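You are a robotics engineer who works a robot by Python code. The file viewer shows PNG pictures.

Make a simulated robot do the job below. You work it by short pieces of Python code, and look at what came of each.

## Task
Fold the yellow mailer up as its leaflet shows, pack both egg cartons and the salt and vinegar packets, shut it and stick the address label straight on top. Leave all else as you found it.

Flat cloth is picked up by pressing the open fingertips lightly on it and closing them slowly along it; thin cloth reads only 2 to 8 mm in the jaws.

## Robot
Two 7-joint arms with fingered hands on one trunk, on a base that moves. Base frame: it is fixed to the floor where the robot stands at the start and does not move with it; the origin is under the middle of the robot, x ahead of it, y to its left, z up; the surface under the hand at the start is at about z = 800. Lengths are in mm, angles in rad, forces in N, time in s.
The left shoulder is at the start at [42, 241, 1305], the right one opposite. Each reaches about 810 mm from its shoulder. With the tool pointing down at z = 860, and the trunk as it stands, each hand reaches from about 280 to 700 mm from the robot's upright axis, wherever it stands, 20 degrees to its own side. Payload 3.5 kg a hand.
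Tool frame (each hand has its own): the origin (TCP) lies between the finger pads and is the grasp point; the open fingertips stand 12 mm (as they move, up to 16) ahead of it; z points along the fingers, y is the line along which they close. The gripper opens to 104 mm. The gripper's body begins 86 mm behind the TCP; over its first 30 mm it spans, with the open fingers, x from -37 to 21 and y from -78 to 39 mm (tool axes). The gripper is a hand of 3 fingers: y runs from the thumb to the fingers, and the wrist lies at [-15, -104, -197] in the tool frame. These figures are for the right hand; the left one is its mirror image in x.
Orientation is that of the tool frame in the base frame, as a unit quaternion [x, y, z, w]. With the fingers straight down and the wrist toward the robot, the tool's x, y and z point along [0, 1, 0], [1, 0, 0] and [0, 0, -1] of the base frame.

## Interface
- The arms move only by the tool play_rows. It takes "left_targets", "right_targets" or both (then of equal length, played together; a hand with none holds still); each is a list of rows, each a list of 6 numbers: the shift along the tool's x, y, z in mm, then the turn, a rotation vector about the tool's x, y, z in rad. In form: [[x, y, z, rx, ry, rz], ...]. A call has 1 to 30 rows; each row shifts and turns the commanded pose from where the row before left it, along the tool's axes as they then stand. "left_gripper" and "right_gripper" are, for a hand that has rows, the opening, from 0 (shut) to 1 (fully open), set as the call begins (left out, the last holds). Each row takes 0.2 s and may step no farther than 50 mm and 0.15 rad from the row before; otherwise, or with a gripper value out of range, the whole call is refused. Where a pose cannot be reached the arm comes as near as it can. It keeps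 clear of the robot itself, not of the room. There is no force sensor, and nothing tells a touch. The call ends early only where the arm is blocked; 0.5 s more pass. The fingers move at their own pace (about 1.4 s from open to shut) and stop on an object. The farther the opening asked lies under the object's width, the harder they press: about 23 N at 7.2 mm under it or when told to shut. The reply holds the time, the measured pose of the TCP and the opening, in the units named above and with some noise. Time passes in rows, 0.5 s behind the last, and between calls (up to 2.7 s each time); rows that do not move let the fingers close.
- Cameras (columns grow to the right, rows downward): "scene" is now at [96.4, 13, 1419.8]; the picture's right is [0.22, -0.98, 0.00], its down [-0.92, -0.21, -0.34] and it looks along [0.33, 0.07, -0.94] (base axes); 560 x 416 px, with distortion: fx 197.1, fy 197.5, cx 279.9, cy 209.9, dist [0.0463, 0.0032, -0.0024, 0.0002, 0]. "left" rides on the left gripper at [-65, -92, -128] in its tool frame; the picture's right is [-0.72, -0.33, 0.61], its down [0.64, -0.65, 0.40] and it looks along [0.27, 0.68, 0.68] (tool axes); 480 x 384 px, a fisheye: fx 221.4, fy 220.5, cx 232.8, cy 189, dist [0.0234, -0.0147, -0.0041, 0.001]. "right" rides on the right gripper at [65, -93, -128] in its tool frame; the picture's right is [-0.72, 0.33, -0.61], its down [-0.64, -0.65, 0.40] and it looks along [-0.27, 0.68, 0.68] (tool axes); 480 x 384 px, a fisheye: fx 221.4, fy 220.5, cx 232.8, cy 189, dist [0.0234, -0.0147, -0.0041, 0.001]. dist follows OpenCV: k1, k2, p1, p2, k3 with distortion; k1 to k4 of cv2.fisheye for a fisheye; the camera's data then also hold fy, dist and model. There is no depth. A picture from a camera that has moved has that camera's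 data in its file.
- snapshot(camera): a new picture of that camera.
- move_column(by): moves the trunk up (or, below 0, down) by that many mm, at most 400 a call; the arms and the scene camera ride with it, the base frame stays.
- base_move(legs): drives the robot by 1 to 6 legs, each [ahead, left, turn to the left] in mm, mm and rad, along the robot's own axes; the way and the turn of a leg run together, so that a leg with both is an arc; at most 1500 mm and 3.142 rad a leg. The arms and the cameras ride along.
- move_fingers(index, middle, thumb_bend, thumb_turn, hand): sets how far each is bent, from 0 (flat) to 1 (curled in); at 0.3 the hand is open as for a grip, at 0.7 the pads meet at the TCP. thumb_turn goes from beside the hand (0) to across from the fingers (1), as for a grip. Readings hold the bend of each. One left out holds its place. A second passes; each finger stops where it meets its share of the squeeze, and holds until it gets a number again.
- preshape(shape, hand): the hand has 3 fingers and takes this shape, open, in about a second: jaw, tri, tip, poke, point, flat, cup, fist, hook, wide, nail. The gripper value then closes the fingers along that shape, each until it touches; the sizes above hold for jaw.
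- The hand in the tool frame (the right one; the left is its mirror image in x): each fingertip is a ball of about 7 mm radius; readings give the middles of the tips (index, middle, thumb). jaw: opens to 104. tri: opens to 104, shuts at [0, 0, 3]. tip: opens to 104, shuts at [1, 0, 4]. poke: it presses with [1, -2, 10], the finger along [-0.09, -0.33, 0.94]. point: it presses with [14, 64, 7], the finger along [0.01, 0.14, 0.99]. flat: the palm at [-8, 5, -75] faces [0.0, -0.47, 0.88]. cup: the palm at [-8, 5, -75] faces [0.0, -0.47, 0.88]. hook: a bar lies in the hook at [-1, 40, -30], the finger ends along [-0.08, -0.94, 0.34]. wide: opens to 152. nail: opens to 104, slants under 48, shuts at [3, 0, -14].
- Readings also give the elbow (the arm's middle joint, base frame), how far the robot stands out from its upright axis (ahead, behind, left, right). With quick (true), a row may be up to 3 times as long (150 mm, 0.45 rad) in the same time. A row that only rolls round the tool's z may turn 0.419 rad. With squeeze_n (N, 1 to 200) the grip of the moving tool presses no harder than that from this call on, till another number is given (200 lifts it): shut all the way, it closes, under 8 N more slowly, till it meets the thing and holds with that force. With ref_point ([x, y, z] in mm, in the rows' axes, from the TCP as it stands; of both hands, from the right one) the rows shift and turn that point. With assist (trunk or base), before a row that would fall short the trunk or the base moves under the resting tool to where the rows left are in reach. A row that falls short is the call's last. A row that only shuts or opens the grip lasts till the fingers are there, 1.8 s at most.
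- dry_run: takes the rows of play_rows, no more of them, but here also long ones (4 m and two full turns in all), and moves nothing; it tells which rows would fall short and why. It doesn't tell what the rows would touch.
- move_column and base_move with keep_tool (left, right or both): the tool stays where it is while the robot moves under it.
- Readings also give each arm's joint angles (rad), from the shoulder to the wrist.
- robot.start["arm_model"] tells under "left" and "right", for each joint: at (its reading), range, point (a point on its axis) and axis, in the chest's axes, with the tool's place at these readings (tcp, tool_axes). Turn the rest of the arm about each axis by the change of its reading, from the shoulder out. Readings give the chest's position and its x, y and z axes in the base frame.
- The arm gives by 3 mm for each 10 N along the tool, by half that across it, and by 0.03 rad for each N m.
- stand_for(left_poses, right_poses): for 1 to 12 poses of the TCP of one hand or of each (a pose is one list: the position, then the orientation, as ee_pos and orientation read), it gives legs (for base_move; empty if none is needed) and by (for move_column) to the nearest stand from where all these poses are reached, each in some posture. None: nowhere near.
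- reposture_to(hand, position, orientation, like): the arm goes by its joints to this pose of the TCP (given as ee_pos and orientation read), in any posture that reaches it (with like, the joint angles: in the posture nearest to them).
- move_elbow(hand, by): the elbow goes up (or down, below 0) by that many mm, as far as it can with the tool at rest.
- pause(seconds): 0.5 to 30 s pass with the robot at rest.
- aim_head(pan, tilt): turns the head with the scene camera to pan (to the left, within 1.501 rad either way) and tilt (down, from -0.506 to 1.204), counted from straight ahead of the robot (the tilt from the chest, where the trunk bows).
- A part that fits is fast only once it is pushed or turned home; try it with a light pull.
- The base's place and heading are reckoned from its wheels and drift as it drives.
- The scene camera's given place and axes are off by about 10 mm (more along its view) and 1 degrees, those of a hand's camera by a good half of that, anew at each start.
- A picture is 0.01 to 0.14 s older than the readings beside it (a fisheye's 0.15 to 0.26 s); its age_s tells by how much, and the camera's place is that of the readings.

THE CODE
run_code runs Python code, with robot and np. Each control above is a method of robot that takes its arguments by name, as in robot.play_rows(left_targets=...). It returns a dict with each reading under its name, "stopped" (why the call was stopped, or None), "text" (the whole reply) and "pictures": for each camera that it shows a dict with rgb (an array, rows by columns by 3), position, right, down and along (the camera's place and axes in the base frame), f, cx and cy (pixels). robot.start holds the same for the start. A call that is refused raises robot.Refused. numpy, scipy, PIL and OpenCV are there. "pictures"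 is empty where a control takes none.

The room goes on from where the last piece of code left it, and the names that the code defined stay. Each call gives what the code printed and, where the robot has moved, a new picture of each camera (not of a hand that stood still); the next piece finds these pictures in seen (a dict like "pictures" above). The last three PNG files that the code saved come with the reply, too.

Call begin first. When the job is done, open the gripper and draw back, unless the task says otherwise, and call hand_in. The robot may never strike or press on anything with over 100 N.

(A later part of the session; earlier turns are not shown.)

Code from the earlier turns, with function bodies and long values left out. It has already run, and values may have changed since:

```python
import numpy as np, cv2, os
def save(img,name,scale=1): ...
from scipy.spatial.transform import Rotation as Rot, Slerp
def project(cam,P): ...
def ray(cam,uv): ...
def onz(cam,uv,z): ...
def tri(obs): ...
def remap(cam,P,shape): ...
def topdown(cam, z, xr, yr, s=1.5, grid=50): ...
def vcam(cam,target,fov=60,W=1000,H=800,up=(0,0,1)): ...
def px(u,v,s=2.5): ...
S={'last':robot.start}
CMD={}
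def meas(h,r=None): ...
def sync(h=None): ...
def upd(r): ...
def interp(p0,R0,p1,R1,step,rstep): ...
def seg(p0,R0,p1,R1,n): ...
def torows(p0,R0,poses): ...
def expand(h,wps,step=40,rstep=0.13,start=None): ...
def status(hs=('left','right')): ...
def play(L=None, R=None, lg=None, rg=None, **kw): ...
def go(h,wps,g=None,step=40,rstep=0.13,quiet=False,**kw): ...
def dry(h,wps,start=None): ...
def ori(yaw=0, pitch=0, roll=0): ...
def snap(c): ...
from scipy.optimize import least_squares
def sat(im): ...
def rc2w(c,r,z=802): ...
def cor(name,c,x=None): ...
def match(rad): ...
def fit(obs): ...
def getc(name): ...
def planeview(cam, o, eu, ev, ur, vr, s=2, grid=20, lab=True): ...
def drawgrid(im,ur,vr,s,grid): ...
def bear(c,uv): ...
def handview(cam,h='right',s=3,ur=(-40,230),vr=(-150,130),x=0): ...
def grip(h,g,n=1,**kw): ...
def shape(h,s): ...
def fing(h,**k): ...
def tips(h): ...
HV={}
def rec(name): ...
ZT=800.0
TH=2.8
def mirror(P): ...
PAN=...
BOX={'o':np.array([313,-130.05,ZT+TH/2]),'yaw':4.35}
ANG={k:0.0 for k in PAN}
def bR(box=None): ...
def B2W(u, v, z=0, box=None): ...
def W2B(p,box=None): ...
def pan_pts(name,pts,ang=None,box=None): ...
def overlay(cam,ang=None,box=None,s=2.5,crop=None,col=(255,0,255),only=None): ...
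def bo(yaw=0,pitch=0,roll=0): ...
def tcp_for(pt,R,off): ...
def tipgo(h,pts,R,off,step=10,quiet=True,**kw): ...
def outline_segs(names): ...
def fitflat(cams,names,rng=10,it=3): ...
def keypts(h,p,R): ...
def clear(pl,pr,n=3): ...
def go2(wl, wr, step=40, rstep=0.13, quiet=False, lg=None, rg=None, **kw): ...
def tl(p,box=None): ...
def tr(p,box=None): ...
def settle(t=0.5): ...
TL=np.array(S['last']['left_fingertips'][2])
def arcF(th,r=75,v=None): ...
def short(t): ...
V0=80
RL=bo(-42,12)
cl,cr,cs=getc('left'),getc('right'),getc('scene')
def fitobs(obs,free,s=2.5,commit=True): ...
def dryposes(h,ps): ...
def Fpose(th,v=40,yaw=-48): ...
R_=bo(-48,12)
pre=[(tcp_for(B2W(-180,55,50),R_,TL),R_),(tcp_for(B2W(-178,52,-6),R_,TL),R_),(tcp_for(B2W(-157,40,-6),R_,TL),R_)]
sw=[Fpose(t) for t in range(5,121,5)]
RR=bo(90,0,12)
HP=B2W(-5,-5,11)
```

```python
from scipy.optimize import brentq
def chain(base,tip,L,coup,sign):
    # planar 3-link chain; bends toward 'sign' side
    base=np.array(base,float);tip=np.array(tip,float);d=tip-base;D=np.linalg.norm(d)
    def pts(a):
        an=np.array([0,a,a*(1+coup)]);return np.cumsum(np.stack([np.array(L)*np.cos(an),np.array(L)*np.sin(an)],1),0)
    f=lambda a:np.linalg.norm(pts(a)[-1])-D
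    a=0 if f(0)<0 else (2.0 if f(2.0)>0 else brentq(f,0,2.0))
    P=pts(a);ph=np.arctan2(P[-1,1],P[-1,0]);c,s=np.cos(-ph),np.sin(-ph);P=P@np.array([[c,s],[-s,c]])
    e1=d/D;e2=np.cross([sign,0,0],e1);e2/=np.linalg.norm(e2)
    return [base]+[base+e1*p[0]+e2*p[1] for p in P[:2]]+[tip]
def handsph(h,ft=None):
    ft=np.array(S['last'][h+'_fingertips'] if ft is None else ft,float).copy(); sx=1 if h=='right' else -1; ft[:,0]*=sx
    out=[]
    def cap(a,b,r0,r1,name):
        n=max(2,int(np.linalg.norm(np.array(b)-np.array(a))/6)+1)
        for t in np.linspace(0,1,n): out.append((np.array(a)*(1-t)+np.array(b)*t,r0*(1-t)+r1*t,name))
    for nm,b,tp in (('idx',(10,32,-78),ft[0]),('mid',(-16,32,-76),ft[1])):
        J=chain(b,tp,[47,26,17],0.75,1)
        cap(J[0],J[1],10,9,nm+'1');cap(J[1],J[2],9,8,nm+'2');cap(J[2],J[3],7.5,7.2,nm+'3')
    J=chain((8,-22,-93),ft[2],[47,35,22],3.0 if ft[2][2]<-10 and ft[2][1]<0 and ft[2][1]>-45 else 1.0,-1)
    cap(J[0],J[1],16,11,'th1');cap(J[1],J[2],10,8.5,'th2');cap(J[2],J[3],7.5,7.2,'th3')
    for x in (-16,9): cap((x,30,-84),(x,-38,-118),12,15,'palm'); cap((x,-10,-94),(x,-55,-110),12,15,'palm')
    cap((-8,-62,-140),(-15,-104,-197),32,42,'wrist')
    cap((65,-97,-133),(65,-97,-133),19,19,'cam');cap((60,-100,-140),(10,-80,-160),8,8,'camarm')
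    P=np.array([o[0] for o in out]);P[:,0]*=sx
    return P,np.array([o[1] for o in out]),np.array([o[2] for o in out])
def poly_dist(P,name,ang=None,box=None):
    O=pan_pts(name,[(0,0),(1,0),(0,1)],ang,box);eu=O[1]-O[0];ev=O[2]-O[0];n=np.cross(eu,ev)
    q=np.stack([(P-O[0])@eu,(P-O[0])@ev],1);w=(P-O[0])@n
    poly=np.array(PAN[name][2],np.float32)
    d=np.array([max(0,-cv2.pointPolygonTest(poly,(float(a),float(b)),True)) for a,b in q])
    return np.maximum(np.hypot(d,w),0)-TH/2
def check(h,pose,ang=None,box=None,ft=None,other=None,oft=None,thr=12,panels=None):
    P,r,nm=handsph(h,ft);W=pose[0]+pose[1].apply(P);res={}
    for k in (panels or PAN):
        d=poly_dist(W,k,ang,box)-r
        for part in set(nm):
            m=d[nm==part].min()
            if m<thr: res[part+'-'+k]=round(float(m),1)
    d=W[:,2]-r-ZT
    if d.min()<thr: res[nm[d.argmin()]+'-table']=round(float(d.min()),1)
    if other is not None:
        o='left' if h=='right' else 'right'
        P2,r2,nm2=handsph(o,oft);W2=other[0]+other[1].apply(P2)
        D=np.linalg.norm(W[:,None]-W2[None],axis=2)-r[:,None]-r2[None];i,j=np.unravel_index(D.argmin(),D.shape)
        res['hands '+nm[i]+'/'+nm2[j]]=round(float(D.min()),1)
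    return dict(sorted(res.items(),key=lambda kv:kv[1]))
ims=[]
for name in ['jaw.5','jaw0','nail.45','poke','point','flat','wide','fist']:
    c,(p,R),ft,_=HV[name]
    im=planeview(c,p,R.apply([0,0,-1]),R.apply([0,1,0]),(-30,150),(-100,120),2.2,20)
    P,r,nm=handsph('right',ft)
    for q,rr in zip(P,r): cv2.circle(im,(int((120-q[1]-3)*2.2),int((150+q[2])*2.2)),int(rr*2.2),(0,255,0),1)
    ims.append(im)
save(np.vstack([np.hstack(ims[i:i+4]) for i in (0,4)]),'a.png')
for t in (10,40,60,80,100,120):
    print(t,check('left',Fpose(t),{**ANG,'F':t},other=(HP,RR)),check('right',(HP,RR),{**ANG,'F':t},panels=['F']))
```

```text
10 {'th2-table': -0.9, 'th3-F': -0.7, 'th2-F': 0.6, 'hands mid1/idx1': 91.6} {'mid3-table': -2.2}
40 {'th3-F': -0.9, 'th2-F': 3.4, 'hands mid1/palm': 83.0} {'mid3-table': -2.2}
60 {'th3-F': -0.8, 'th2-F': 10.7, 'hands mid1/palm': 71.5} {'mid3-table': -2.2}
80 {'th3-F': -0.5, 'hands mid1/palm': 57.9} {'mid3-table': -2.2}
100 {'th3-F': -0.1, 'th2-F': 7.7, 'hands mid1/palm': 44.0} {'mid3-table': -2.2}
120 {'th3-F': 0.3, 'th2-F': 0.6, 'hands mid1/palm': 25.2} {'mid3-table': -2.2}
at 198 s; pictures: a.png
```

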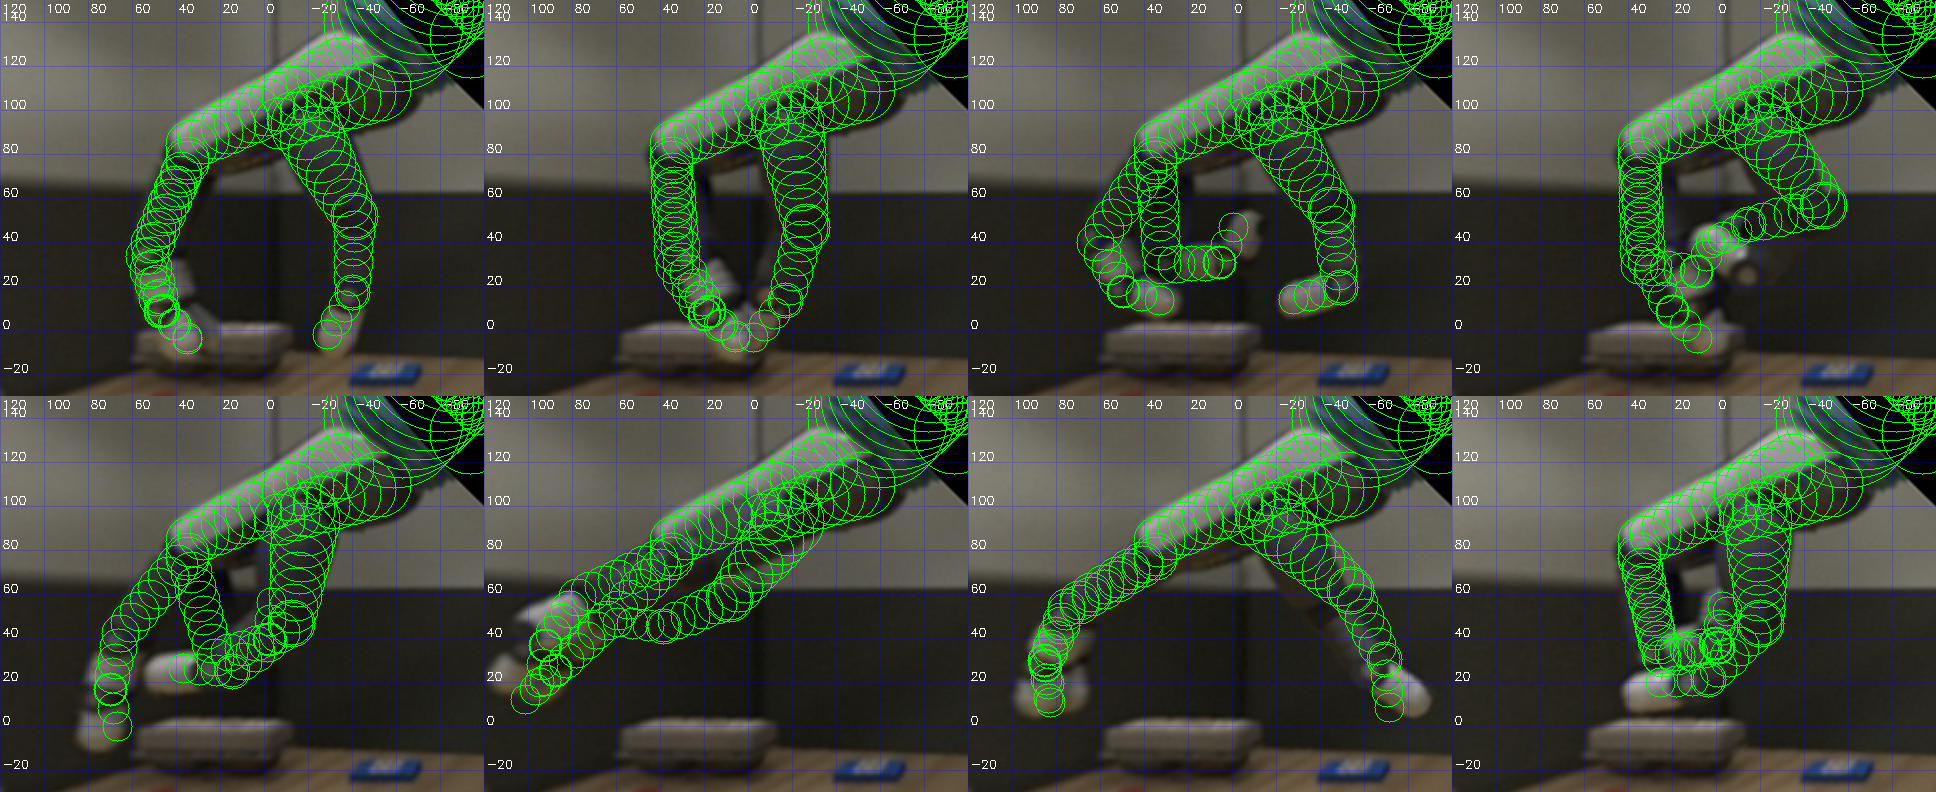

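```python
HP=B2W(-12,-5,10.5)
go('right',[(B2W(-12,-25,60),RR),(B2W(-12,-5,24),RR,15),(HP,RR,4)])
go('left',[pre[0],(*pre[1],15),(*pre[2],10)])
for a0,a1 in ((5,45),(50,85),(90,115)):
    ok=play(L=[Fpose(t) for t in range(a0,a1+1,5)]); status()
    if not ok: break
settle()
cl,cr,cs=getc('left'),getc('right'),getc('scene')
ANG['F']=115
save(overlay(cl),'a.png');save(overlay(cr),'b.png');save(overlay(cs,s=5,crop=(170,140,420,320)),'c.png')
```

```text
right pos [ 271.4 -131.2  815.9] err [0.7 0.3 5.4] rot err 0.014 w 72.8 j [0.993, 0.401, -1.578, 1.203, 1.84, -0.845, -1.044]
left pos [ 148.4 -116.2  788.7] err [-0.9 -2.4  1.9] rot err 0.005 w 35.4 j [0.058, 0.379, -1.108, 1.815, -0.211, -0.674, 0.497]
left pos [ 172.4 -113.8  844.3] err [0.1 0.1 0. ] rot err 0.003 w 36.3 j [0.023, 0.452, -1.038, 1.957, -0.25, -0.557, 0.518]
right pos [ 271.5 -130.1  817.3] err [0.8 1.4 6.8] rot err 0.023 w 74.3 j [0.993, 0.407, -1.574, 1.21, 1.841, -0.841, -1.044]
left pos [ 211.7 -112.1  884. ] err [ 0.1 -0.7  1.1] rot err 0.005 w 36.5 j [-0.143, 0.379, -0.77, 1.836, -0.436, -0.002, 0.559]
right pos [ 274.  -128.4  817. ] err [3.3 3.1 6.5] rot err 0.024 w 73.6 j [0.995, 0.403, -1.574, 1.208, 1.84, -0.838, -1.042]
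left pos [ 244.2 -107.6  889.1] err [-1.2  0.3  0.8] rot err 0.008 w 35.7 j [-0.14, 0.246, -0.606, 1.597, -0.419, 0.414, 0.49]
right pos [ 274.2 -128.6  816.9] err [3.5 2.9 6.4] rot err 0.024 w 73.5 j [0.995, 0.403, -1.574, 1.206, 1.84, -0.838, -1.042]
at 210 s; pictures: scene, right, left, a.png, b.png, c.png
```

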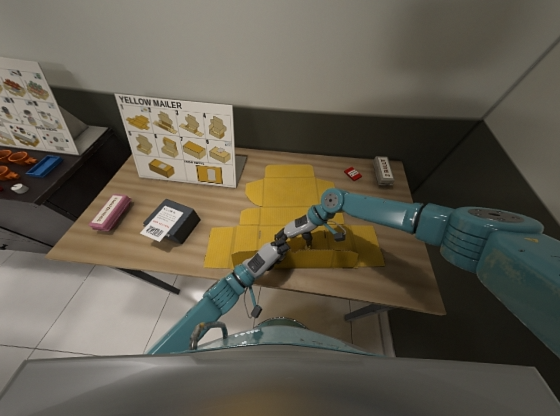

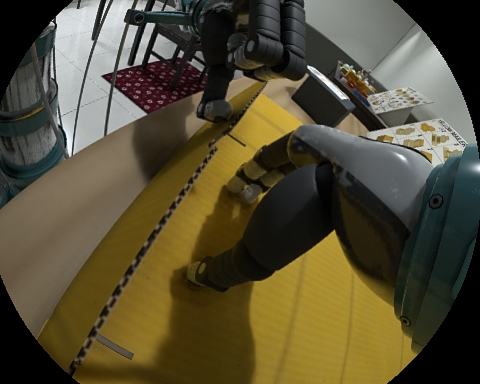

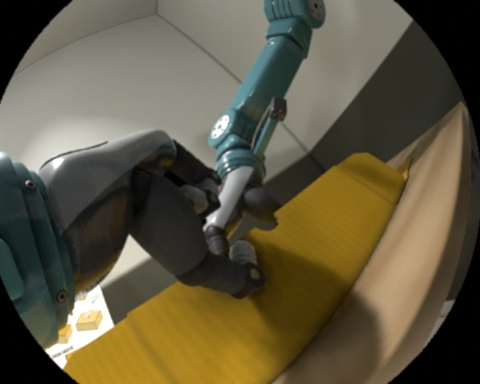

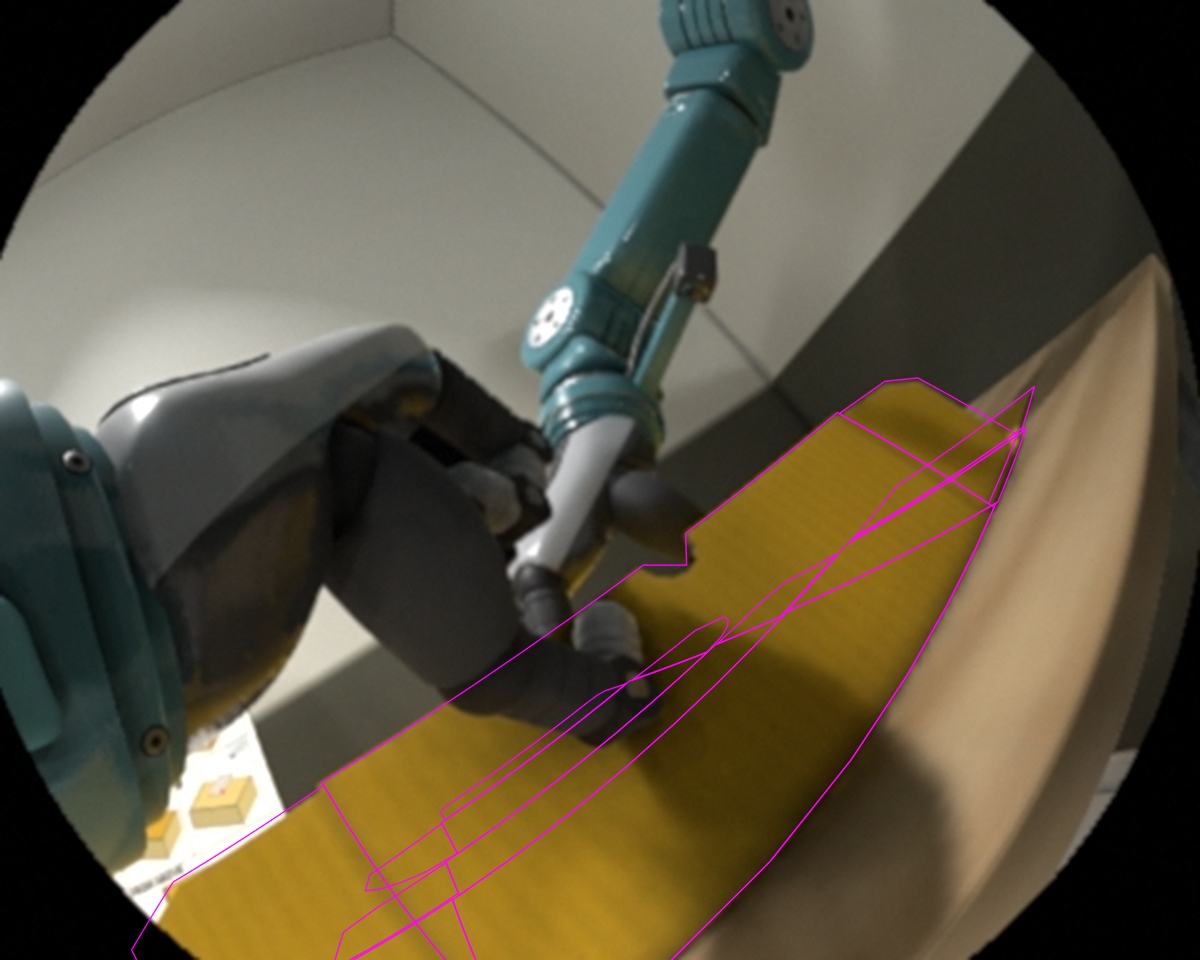

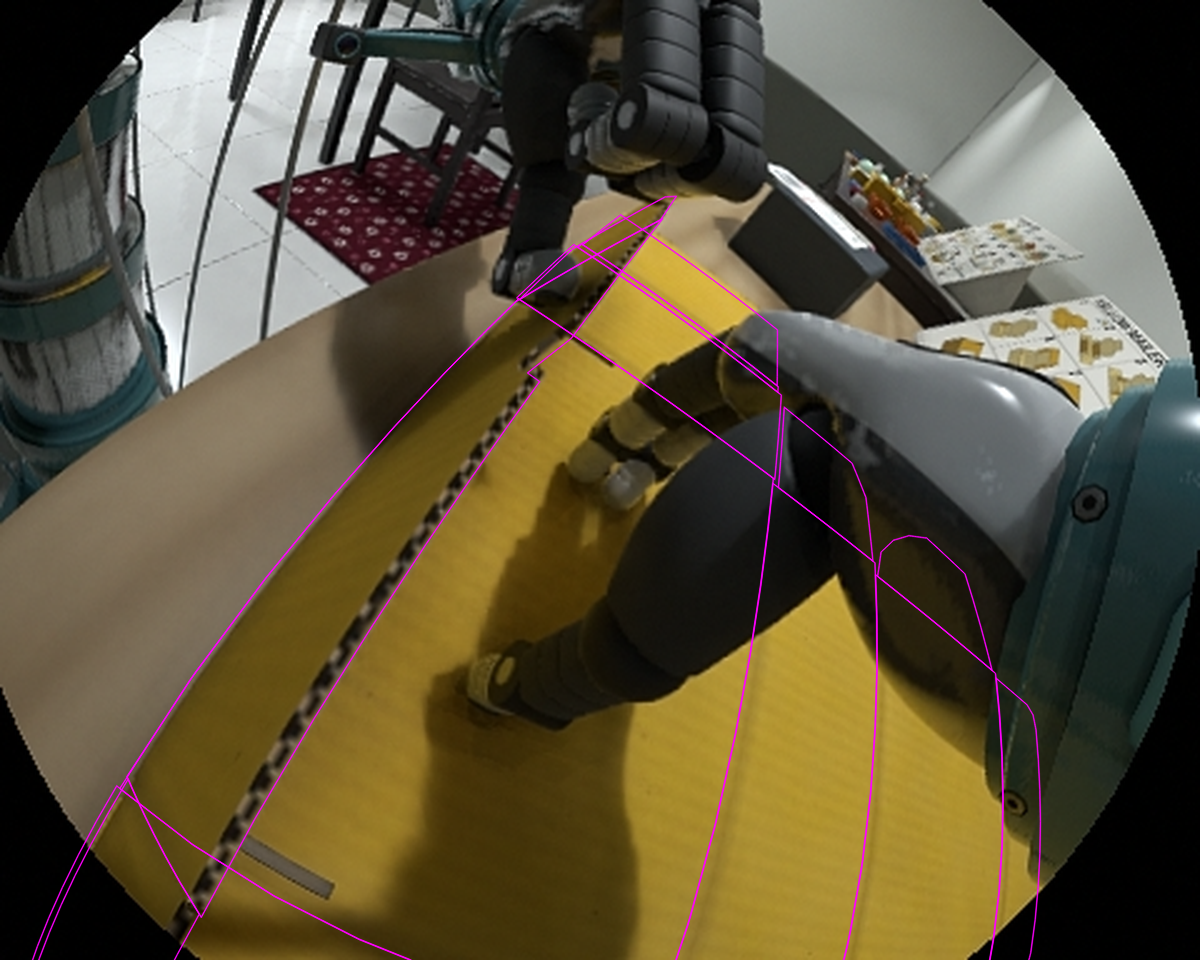

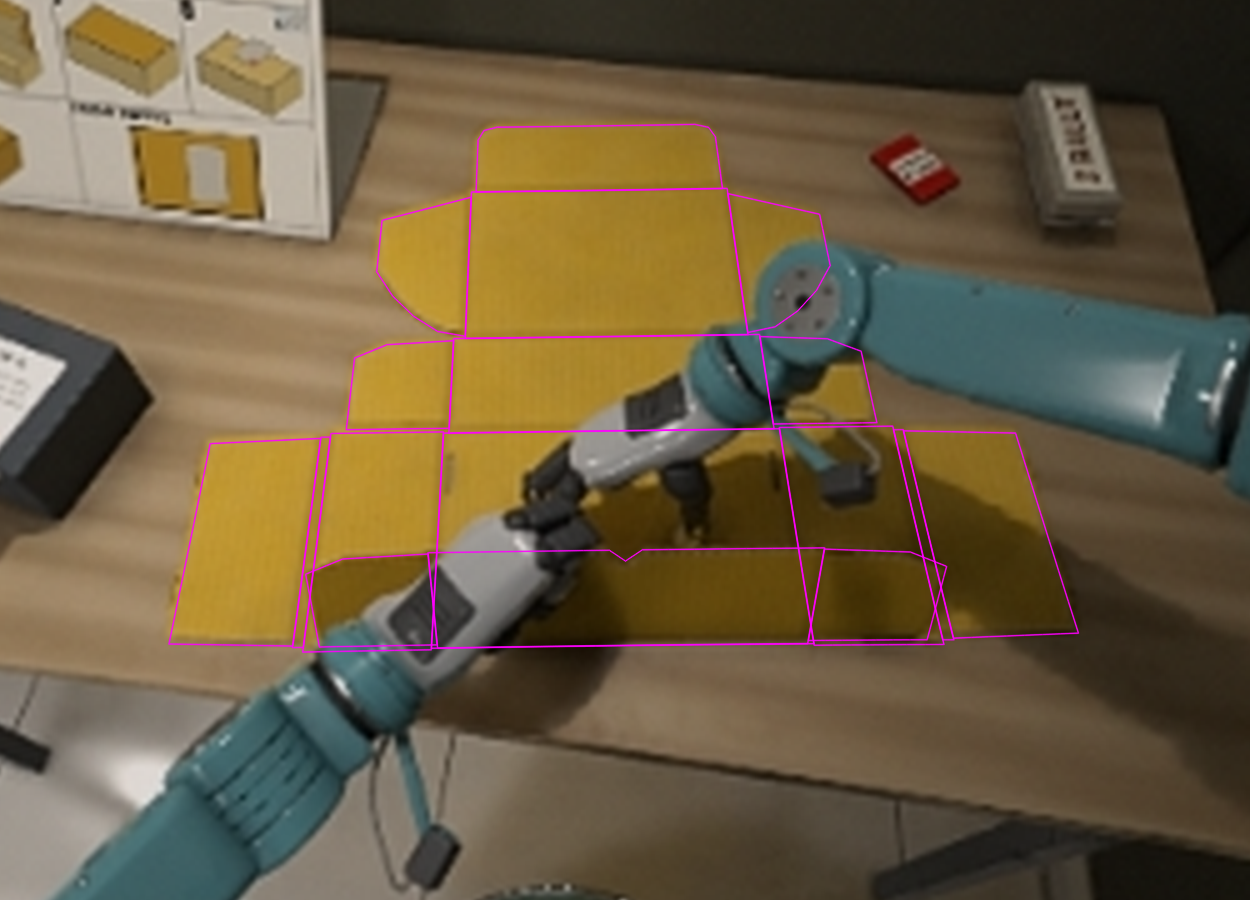

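```python
play(L=[Fpose(t) for t in range(110,54,-5)])
settle(1.0)
cl,cr,cs=getc('left'),getc('right'),getc('scene')
ANG['F']=85
save(overlay(cl),'a.png');save(overlay(cr),'b.png')
```

```text
at 214 s; pictures: scene, left, a.png, b.png
```

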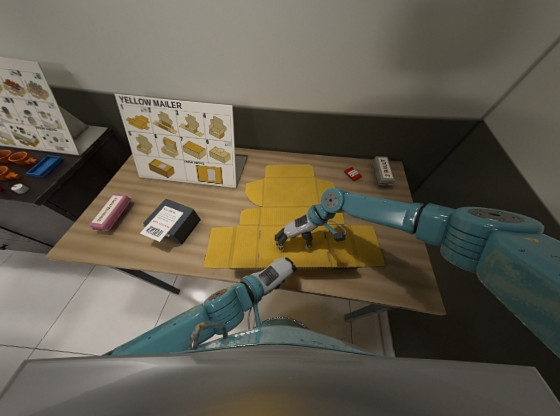

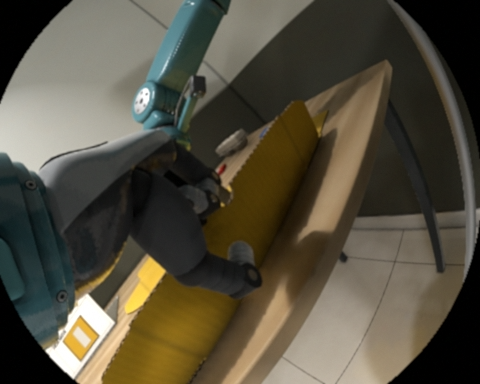

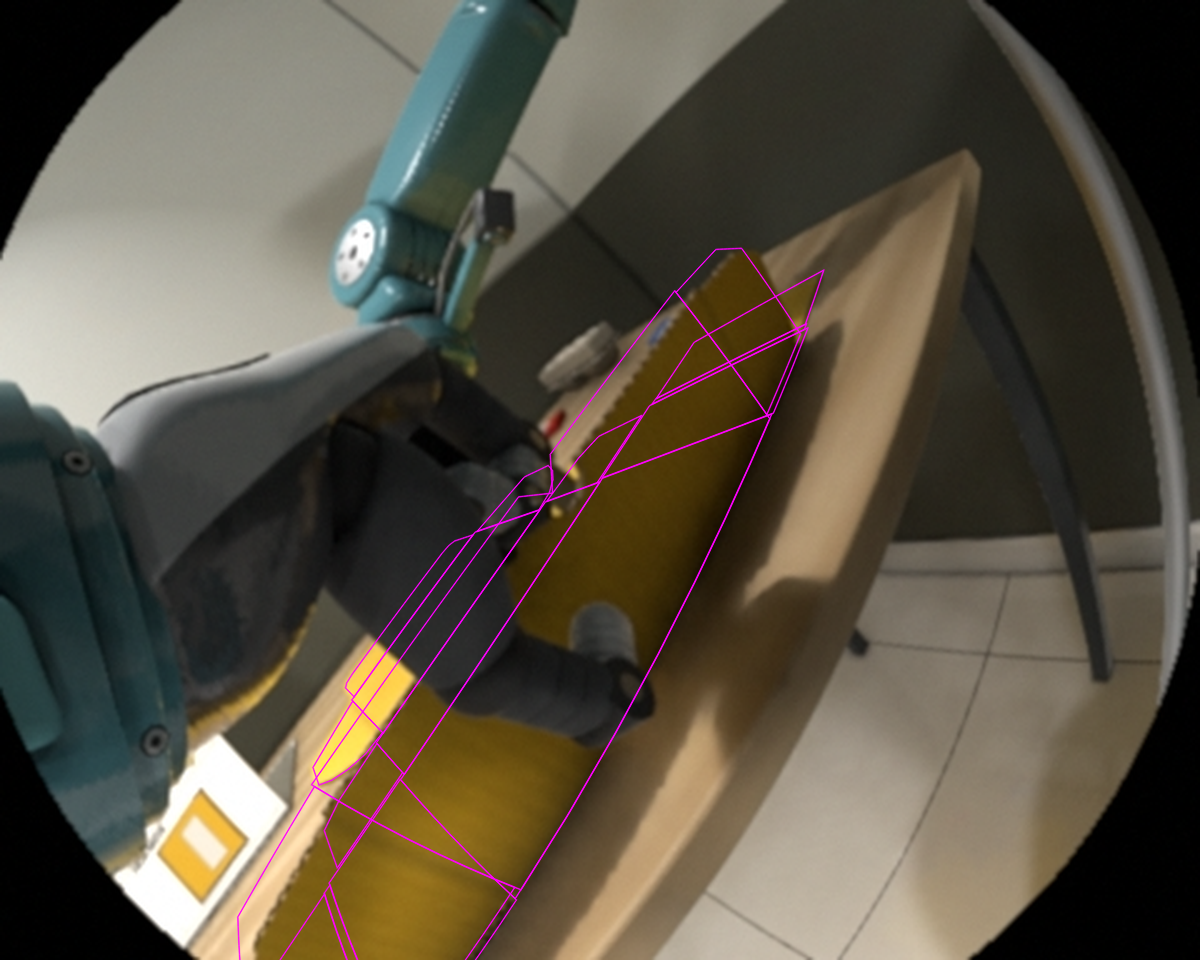

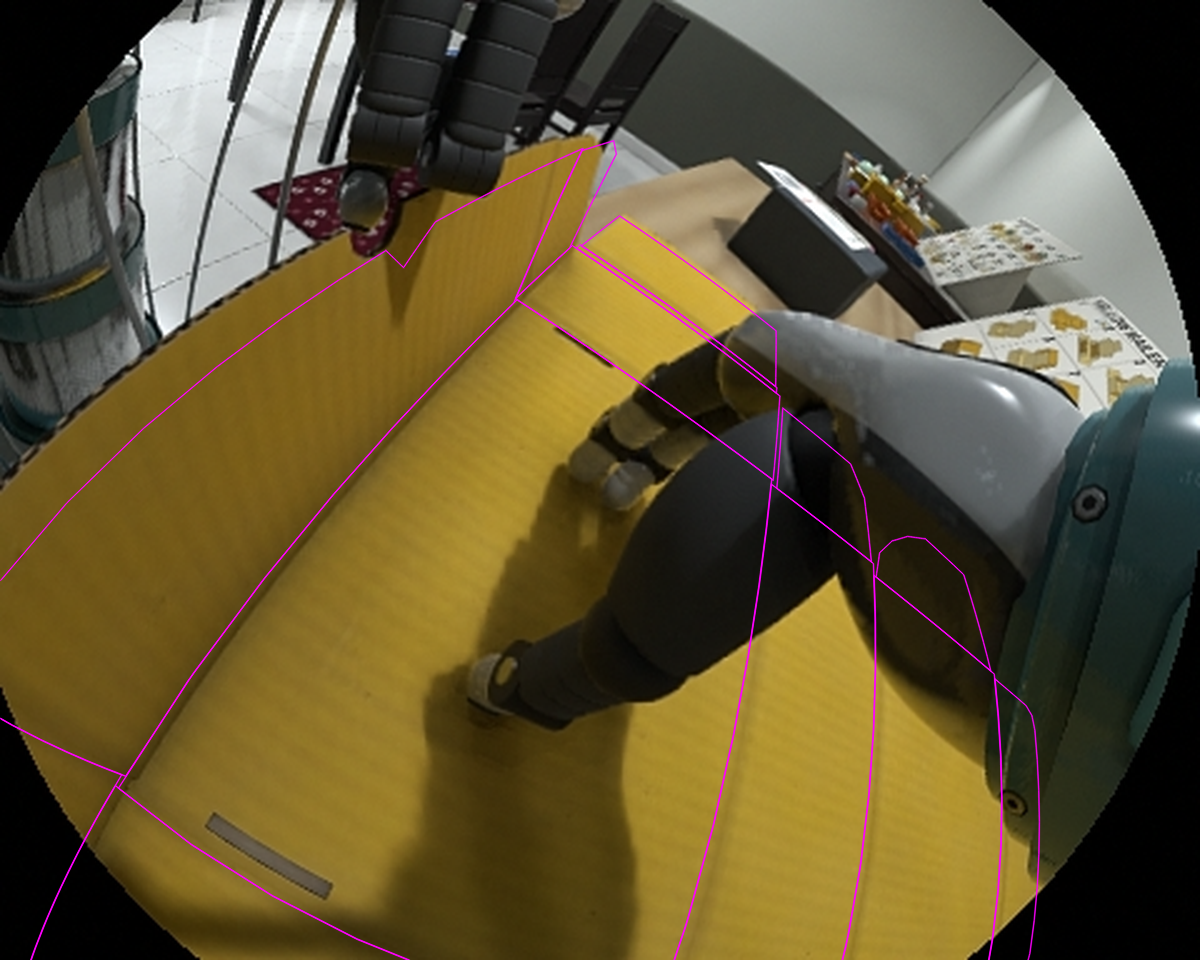

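```python
fitobs([(cr,'F',(-162,-10,0),(348,235)),(cr,'F',(-162,120,0),(562,140)),(cl,'eFR',(-146,-196,0),(755,252))],['F'])
HP=B2W(8,-5,11)
def Fpose(th,v=40,yaw=-48):
    pt=np.interp(th,[25,110,130],[12,58,45]); r=np.interp(th,[10,45,110,130],[77,70,70,74])
    R_=bo(yaw,pt); return (tcp_for(B2W(*arcF(th,r,v)),R_,TL),R_)
for t in (120,125,130):
    print(t,check('left',Fpose(t),{**ANG,'F':t},other=(HP,RR)),check('right',(HP,RR),{**ANG,'F':t},panels=['F']))
```

```text
{'F': 78.1} res [0.6 0.8 3.8]
120 {'th3-F': 0.1, 'th2-F': 2.2, 'hands mid1/palm': 31.0} {'mid3-table': -1.9}
125 {'th3-F': 0.1, 'th2-F': 1.7, 'hands mid1/palm': 22.1} {'mid3-table': -1.9}
130 {'th3-F': 0.2, 'th2-F': 1.3, 'hands mid1/palm': 13.1} {'mid3-table': -1.9}
at 214 s; pictures: none, as the robot has not moved
```

```python
go('right',[(B2W(-12,-5,20),RR,5),(B2W(8,-8,21),RR,15),(B2W(8,-8,11),RR,4)])
play(L=[Fpose(t) for t in list(range(60,121,6))+[124,127,130]]); status()
c1=getc('right')
play(L=[Fpose(t) for t in range(124,57,-6)])
settle(1.0)
cl,cr,cs=getc('left'),getc('right'),getc('scene')
ANG['F']=90
save(overlay(c1,{**ANG,'F':128}),'a.png');save(overlay(cr),'b.png')
```

```text
right pos [ 292.3 -132.6  815.7] err [1.5 1.5 4.7] rot err 0.010 w 73.0 j [0.998, 0.354, -1.538, 1.087, 1.868, -0.904, -1.11]
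left pos [ 266.4 -109.8  878.6] err [-0.8  0.4  2.2] rot err 0.006 w 35.3 j [0.026, 0.361, -0.791, 1.693, -0.471, 0.031, 0.7]
right pos [ 292.9 -132.4  817.9] err [2.1 1.7 6.9] rot err 0.019 w 74.0 j [0.997, 0.36, -1.532, 1.091, 1.869, -0.901, -1.115]
at 223 s; pictures: scene, right, a.png, b.png
```

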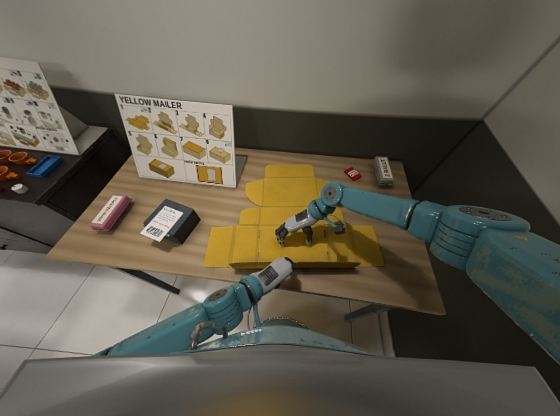

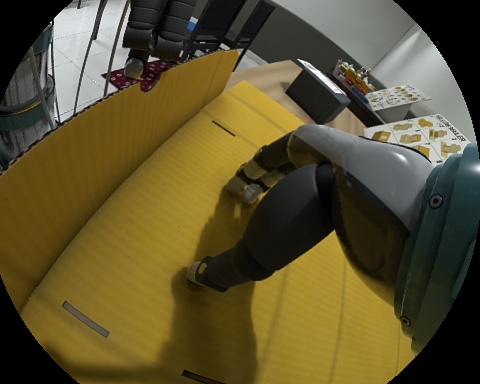

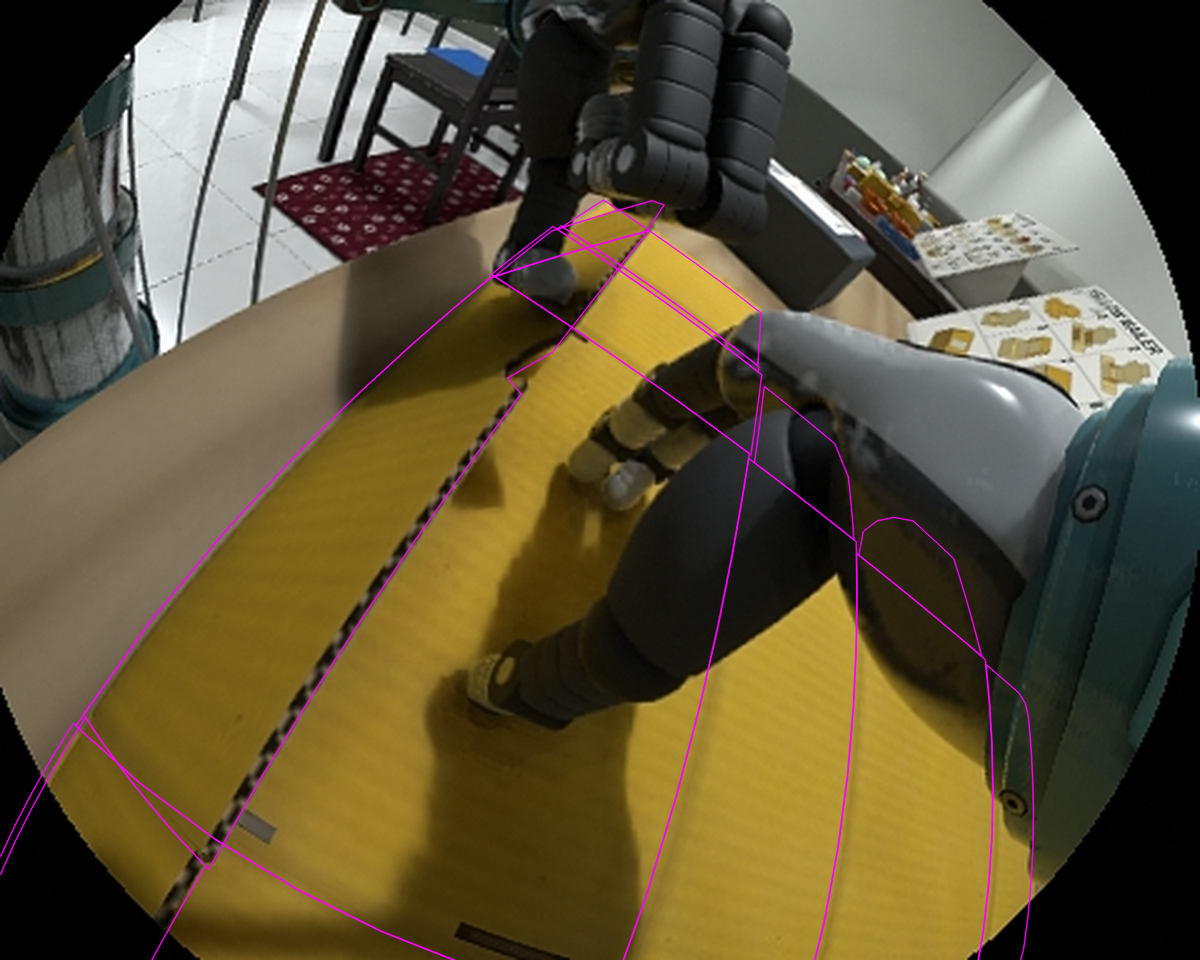

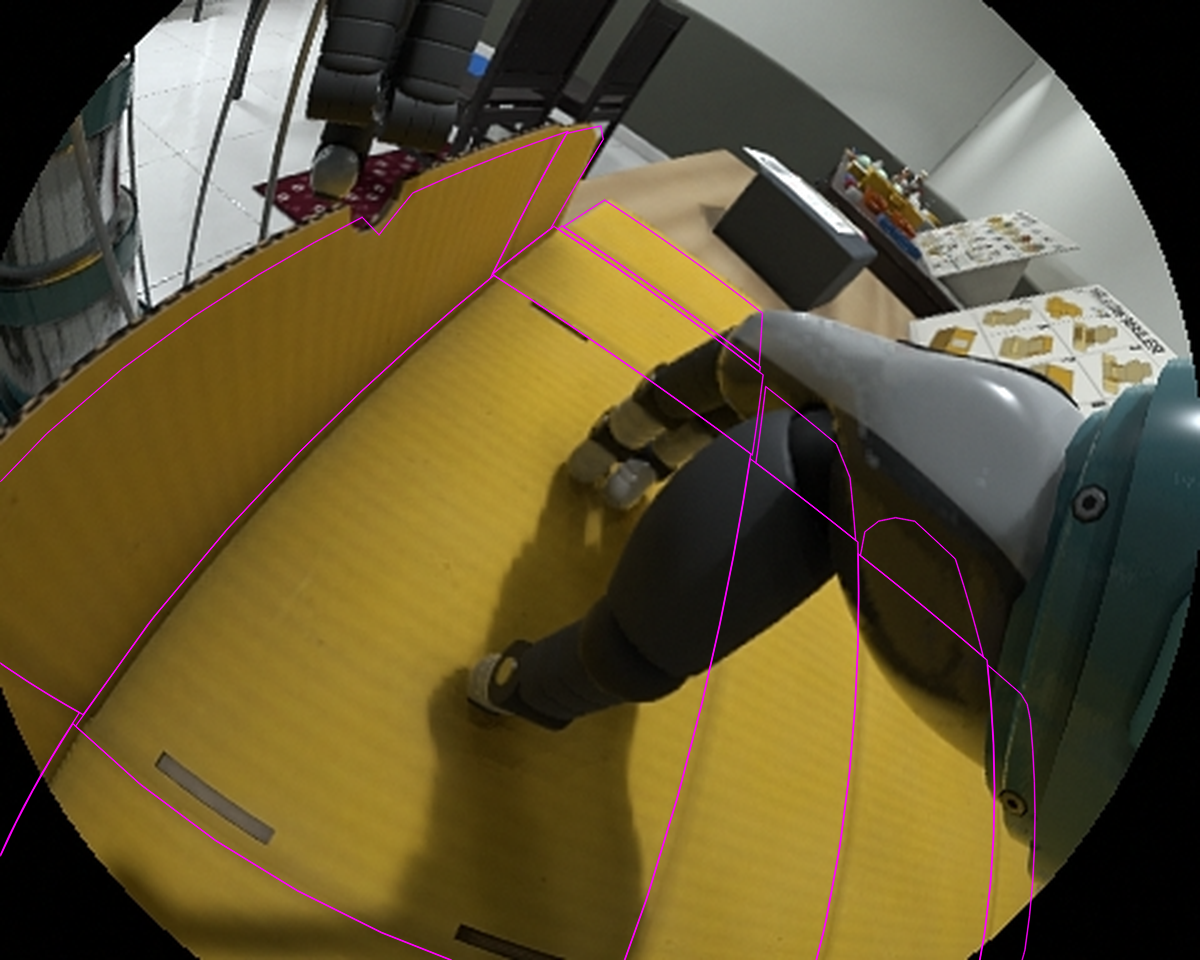

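```python
ANG['F']=86.5
go('left',[(B2W(-130,130,150),bo(-35,15))],quiet=True)
go('right',[(B2W(8,-8,30),RR,8),(B2W(60,-60,100),bo(60))],quiet=True)
shape('left','jaw'); grip('left',0.45); grip('right',0.35)
settle()
cl,cr,cs=getc('left'),getc('right'),getc('scene')
fitflat([cl,cr,cs],[k for k in PAN if 'F' not in k])
print(S['last']['chest position'],S['last']['chest axes'])
RR=bo(60); HP=B2W(125,0,11)
print(dryposes('right',[(HP,RR)]))
def Apose(th,v=75):
    t=np.radians(th); du,dz=-83-79,62-2.8
    u=79+du*np.cos(t)+dz*np.sin(t); z=2.8-du*np.sin(t)+dz*np.cos(t)
    return (B2W(u,v,z),bo(0,8-0.8*th))
print(dryposes('left',[Apose(t) for t in range(0,56,5)]))
for t in (0,30,45,55): print(t,check('left',Apose(t),other=(HP,RR),panels=['lid']))
save(overlay(cs,s=5,crop=(170,140,420,320)),'c.png')
```

```text
fit n 213 rms 0.51 bias 0.03 [ 284.6 -123.9  801.4] yaw 0.82
[-92.4, -83.1, 1306.2] [[0.9981, -0.0018, -0.0614], [0.0018, 1.0, 0.0], [0.0614, -0.0001, 0.9981]]
ok
ok
0 {'hands idx1/cam': 110.8}
30 {'hands idx1/cam': 91.4}
45 {'hands idx1/palm': 77.5}
55 {'hands idx2/palm': 66.0}
at 230 s; pictures: scene, right, left, c.png
```

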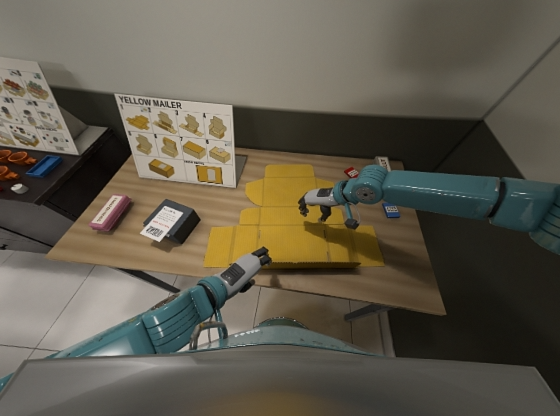

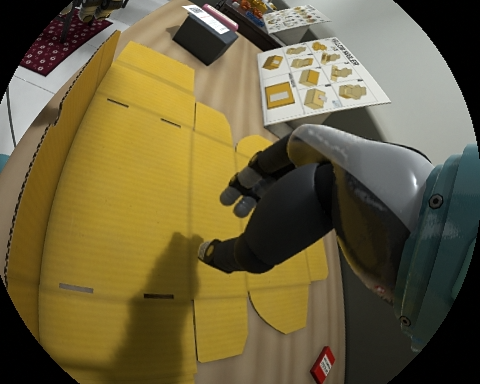

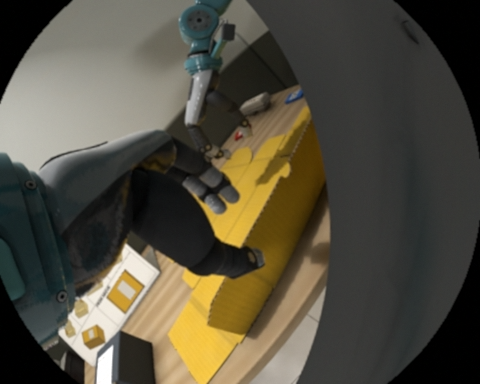

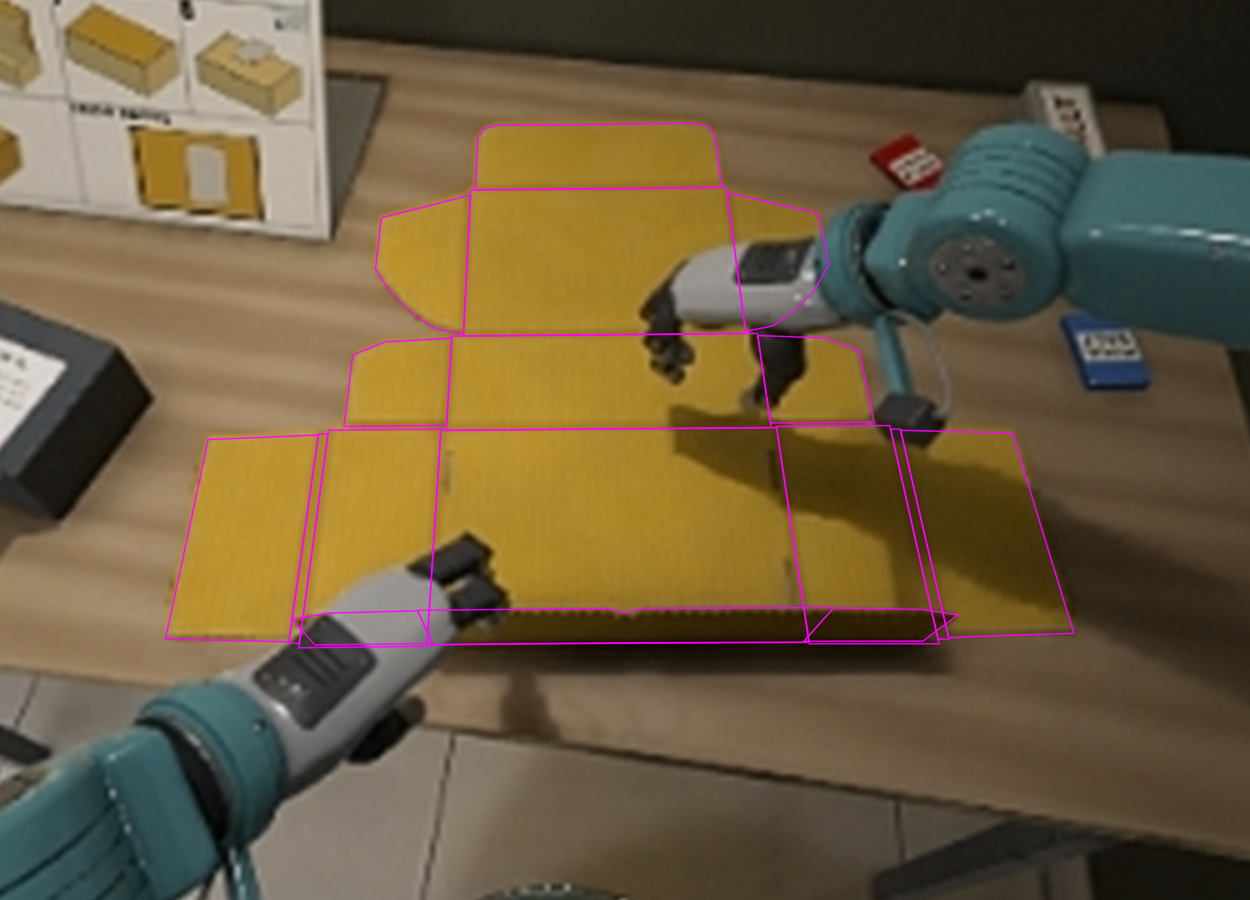

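```python
def rot_about(pose,pt,axis,deg):
    Rr=Rot.from_rotvec(np.asarray(axis,float)*np.radians(deg)); return (pt+Rr.apply(pose[0]-pt),Rr*pose[1])
evw=bR().apply([0,1,0])
for yw,rl,u in [(60,0,125),(85,10,125),(80,15,130),(90,15,125)]:
    hp=(B2W(u,-10,11),bo(yw,0,rl))
    print(yw,rl,dryposes('right',[hp]),[check('right',rot_about(hp,B2W(79,0,2.8),evw,-t),thr=25,panels=['F','eFR','base','SR']) for t in (45,56)])
```

```text
60 0 ok [{'cam-F': -0.2, 'camarm-F': 8.3, 'th3-table': 22.7}, {'cam-F': -10.4, 'wrist-F': -5.4, 'camarm-F': -3.3, 'wrist-eFR': -1.3, 'cam-base': 11.2, 'cam-table': 14.0}]
85 10 right hand would fall short: row 1 (row 1: the arm is stretched; short by 20.0 mm and 0.07 rad; the last pose is in reach with the trunk moved by -150.0 mm; with assist t [{}, {'cam-F': 16.1, 'cam-eFR': 19.8}]
80 15 right hand would fall short: row 1 (row 1: the arm is stretched; short by 27.0 mm and 0.087 rad; the last pose is in reach with the trunk moved by -150.0 mm; with assist  [{}, {'cam-F': 20.0, 'cam-eFR': 24.6}]
90 15 right hand would fall short: row 1 (row 1: the arm is stretched; short by 32.0 mm and 0.14 rad; the last pose is in reach with the trunk moved by -150.0 mm; with assist t [{}, {}]
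at 230 s; pictures: scene
```

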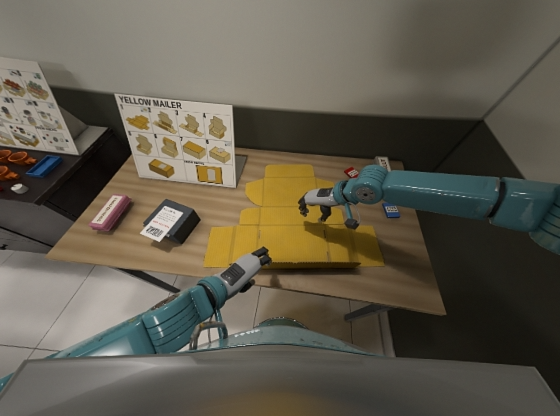

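```python
go('left',[(B2W(-60,150,170),bo(-10,0))],quiet=True)
r=upd(robot.move_column(by=-80,keep_tool='both')); status()
print(r['chest position'],r['chest axes'],r['robot x, y, heading'],r['stands out'])
hp=(B2W(125,-10,11),bo(85,0,10))
print(dryposes('right',[hp]))
print(dryposes('left',[(B2W(-83,85,130),bo(0,4))]+[Apose(t,85) for t in range(0,56,5)]))
```

```text
left pos [159.9 -27.9 926.1] err [-62.5 -53.2 -43.9] rot err 0.593 w 46.9 j [-0.023, 0.726, -0.99, 2.41, -0.255, -0.894, 0.686]
right pos [ 345.2 -187.1  901.3] err [ 1.4 -2.1  1.3] rot err 0.004 w 35.6 j [1.22, 0.695, -1.693, 1.655, 1.234, -0.576, -0.042]
[-92.4, -83.1, 1306.2] [[0.9981, -0.0018, -0.0614], [0.0018, 1.0, 0.0], [0.0614, -0.0001, 0.9981]] [-113.0, -84.0, 0.001] [507.0, 240.0, 496.0, 479.0]
right hand would fall short: row 1 (row 1: the arm is stretched; short by 20.0 mm and 0.07 rad; the last pose is in reach with the trunk moved by -150.0 mm; with assist t
left hand would fall short: row 1, 2, 5, 6, 7, 8, 9, 10, 11, 12, 13 (row 1: the arm would meet the robot's body; short by 80.0 mm and 0.175 rad; another posture of the ar
at 231 s; pictures: scene
```

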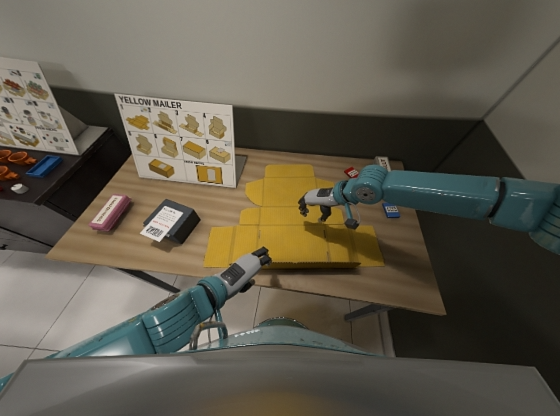

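```python
print(S['last']['text'])
r=robot.dry_run(left_targets=[[0,0,0,0,0,0]]); print(r['text']); print(tips('left'))
```

```text
time_s: 230.8
left_ee_pos: [159.9, -27.9, 926.1]
left_orientation: [0.884, 0.437, 0.071, 0.15]
left_width: 46.9
left_shape: jaw
left_bend: [0.52, 0.52, 0.52, 1.0]
left_fingertips: [[-5.5, 30.1, 4.4], [10.2, 30.2, 4.2], [0.0, -30.8, 3.4]]
left_joint angles: [-0.023, 0.726, -0.99, 2.41, -0.255, -0.894, 0.686]
left_elbow: [-74.3, 339.5, 1063.6]
left hand out of reach, approached as far as the arm can: row 1
right_ee_pos: [345.2, -187.1, 901.3]
right_orientation: [0.249, 0.968, 0.002, 0.0]
right_width: 35.6
right_shape: jaw
right_bend: [0.56, 0.56, 0.56, 1.0]
right_fingertips: [[6.2, 25.0, 4.2], [-10.9, 24.6, 3.3], [0.2, -25.6, 2.9]]
right_joint angles: [1.22, 0.695, -1.693, 1.655, 1.234, -0.576, -0.042]
right_elbow: [155.4, -496.1, 1202.5]
trunk travel left (down, up): [-400.0, 354.0]
robot x, y, heading: [-113.0, -84.0, 0.001]
stands out: [507.0, 240.0, 496.0, 479.0]
chest position: [-92.4, -83.1, 1306.2]
chest axes: [[0.9981, -0.0018, -0.0614], [0.0018, 1.0, 0.0], [0.0614, -0.0001, 0.9981]]
head pan, tilt: [0.0, 0.998]
every row is in reach
left fingertips at the last pose, as now bent (base frame): [[178.0, -51.0, 933.0], [189.0, -38.0, 933.0], [135.0, -11.0, 914.0]]
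[[180.3 -50.4 931.8]
 [189.9 -38.  932. ]
 [137.6 -10.9 912.8]]
at 231 s; pictures: scene
```

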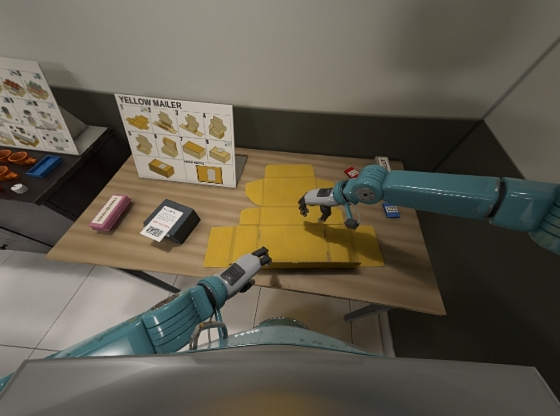

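```python
KNOWN=('time_s','left_','right_','trunk travel','robot x','stands out','chest ','head pan')
def notes(r): return [l for l in r['text'].split('\n') if l.strip() and not l.startswith(KNOWN)]
def upd(r):
    S['last']=r; n=notes(r)
    if r.get('stopped') or n: print('NOTE:',r.get('stopped'),n)
    return r
def resync(h):
    # commanded pose from the dry run's fingertips is only good to 1 mm; take the reading
    sync(h)
def play(L=None,R=None,lg=None,rg=None,**kw):
    n=max(len(L or []),len(R or []))
    d={}
    if L: d['left']=list(L)+[L[-1]]*(n-len(L))
    if R: d['right']=list(R)+[R[-1]]*(n-len(R))
    for i in range(0,n,30):
        a=dict(kw)
        for h in d: a[h+'_targets']=torows(*CMD[h],d[h][i:i+30])
        if lg is not None: a['left_gripper']=lg
        if rg is not None: a['right_gripper']=rg
        r=upd(robot.play_rows(**a))
        if r['stopped'] or any(('reach' in l or 'short' in l or 'block' in l) for l in notes(r)):
            for h in d: sync(h)
            raise RuntimeError('move fell short')
        for h in d: CMD[h]=d[h][min(i+30,n)-1]
    return True
sync('left')
w=[(B2W(-80,110,126),bo(-36,12)),(B2W(0,130,130),bo(-20,0))]
print(dryposes('left',w))
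go('left',w)
r=upd(robot.move_column(by=-80,keep_tool='both')); status()
print(r['chest position'],r['chest axes'],r['robot x, y, heading'],r['stands out'])
print(dryposes('right',[hp]))
print(dryposes('left',[(B2W(-83,85,110),bo(0,4))]+[Apose(t,85) for t in range(0,56,5)]))
```

```text
ok
NOTE: None ["left joints allow a turn about the tool's z of: [4.014, -1.047]"]
left pos [280.7   8.  929.1] err [-2.   1.9 -0.9] rot err 0.012 w 46.9 j [0.414, 0.492, -0.85, 2.129, 0.225, -1.433, 0.672]
left pos [282.1   6.8 929.1] err [-0.6  0.7 -0.9] rot err 0.007 w 46.9 j [0.564, 0.461, -0.789, 2.332, 0.325, -1.723, 0.693]
right pos [ 345.3 -186.8  901.8] err [ 1.5 -1.8  1.8] rot err 0.004 w 35.6 j [1.398, 0.792, -1.642, 1.887, 1.239, -0.73, 0.091]
[-75.9, -83.2, 1228.4] [[0.9939, -0.0018, -0.1102], [0.0018, 1.0, 0.0], [0.1102, -0.0002, 0.9939]] [-113.0, -84.0, 0.001] [507.0, 240.0, 428.0, 499.0]
ok
left hand would fall short: row 1, 2, 3, 4 (row 1: the arm would meet the robot's body; short by 21.0 mm and 0.087 rad; another posture of the arm reaches the last pose;
at 234 s; pictures: scene, left
```

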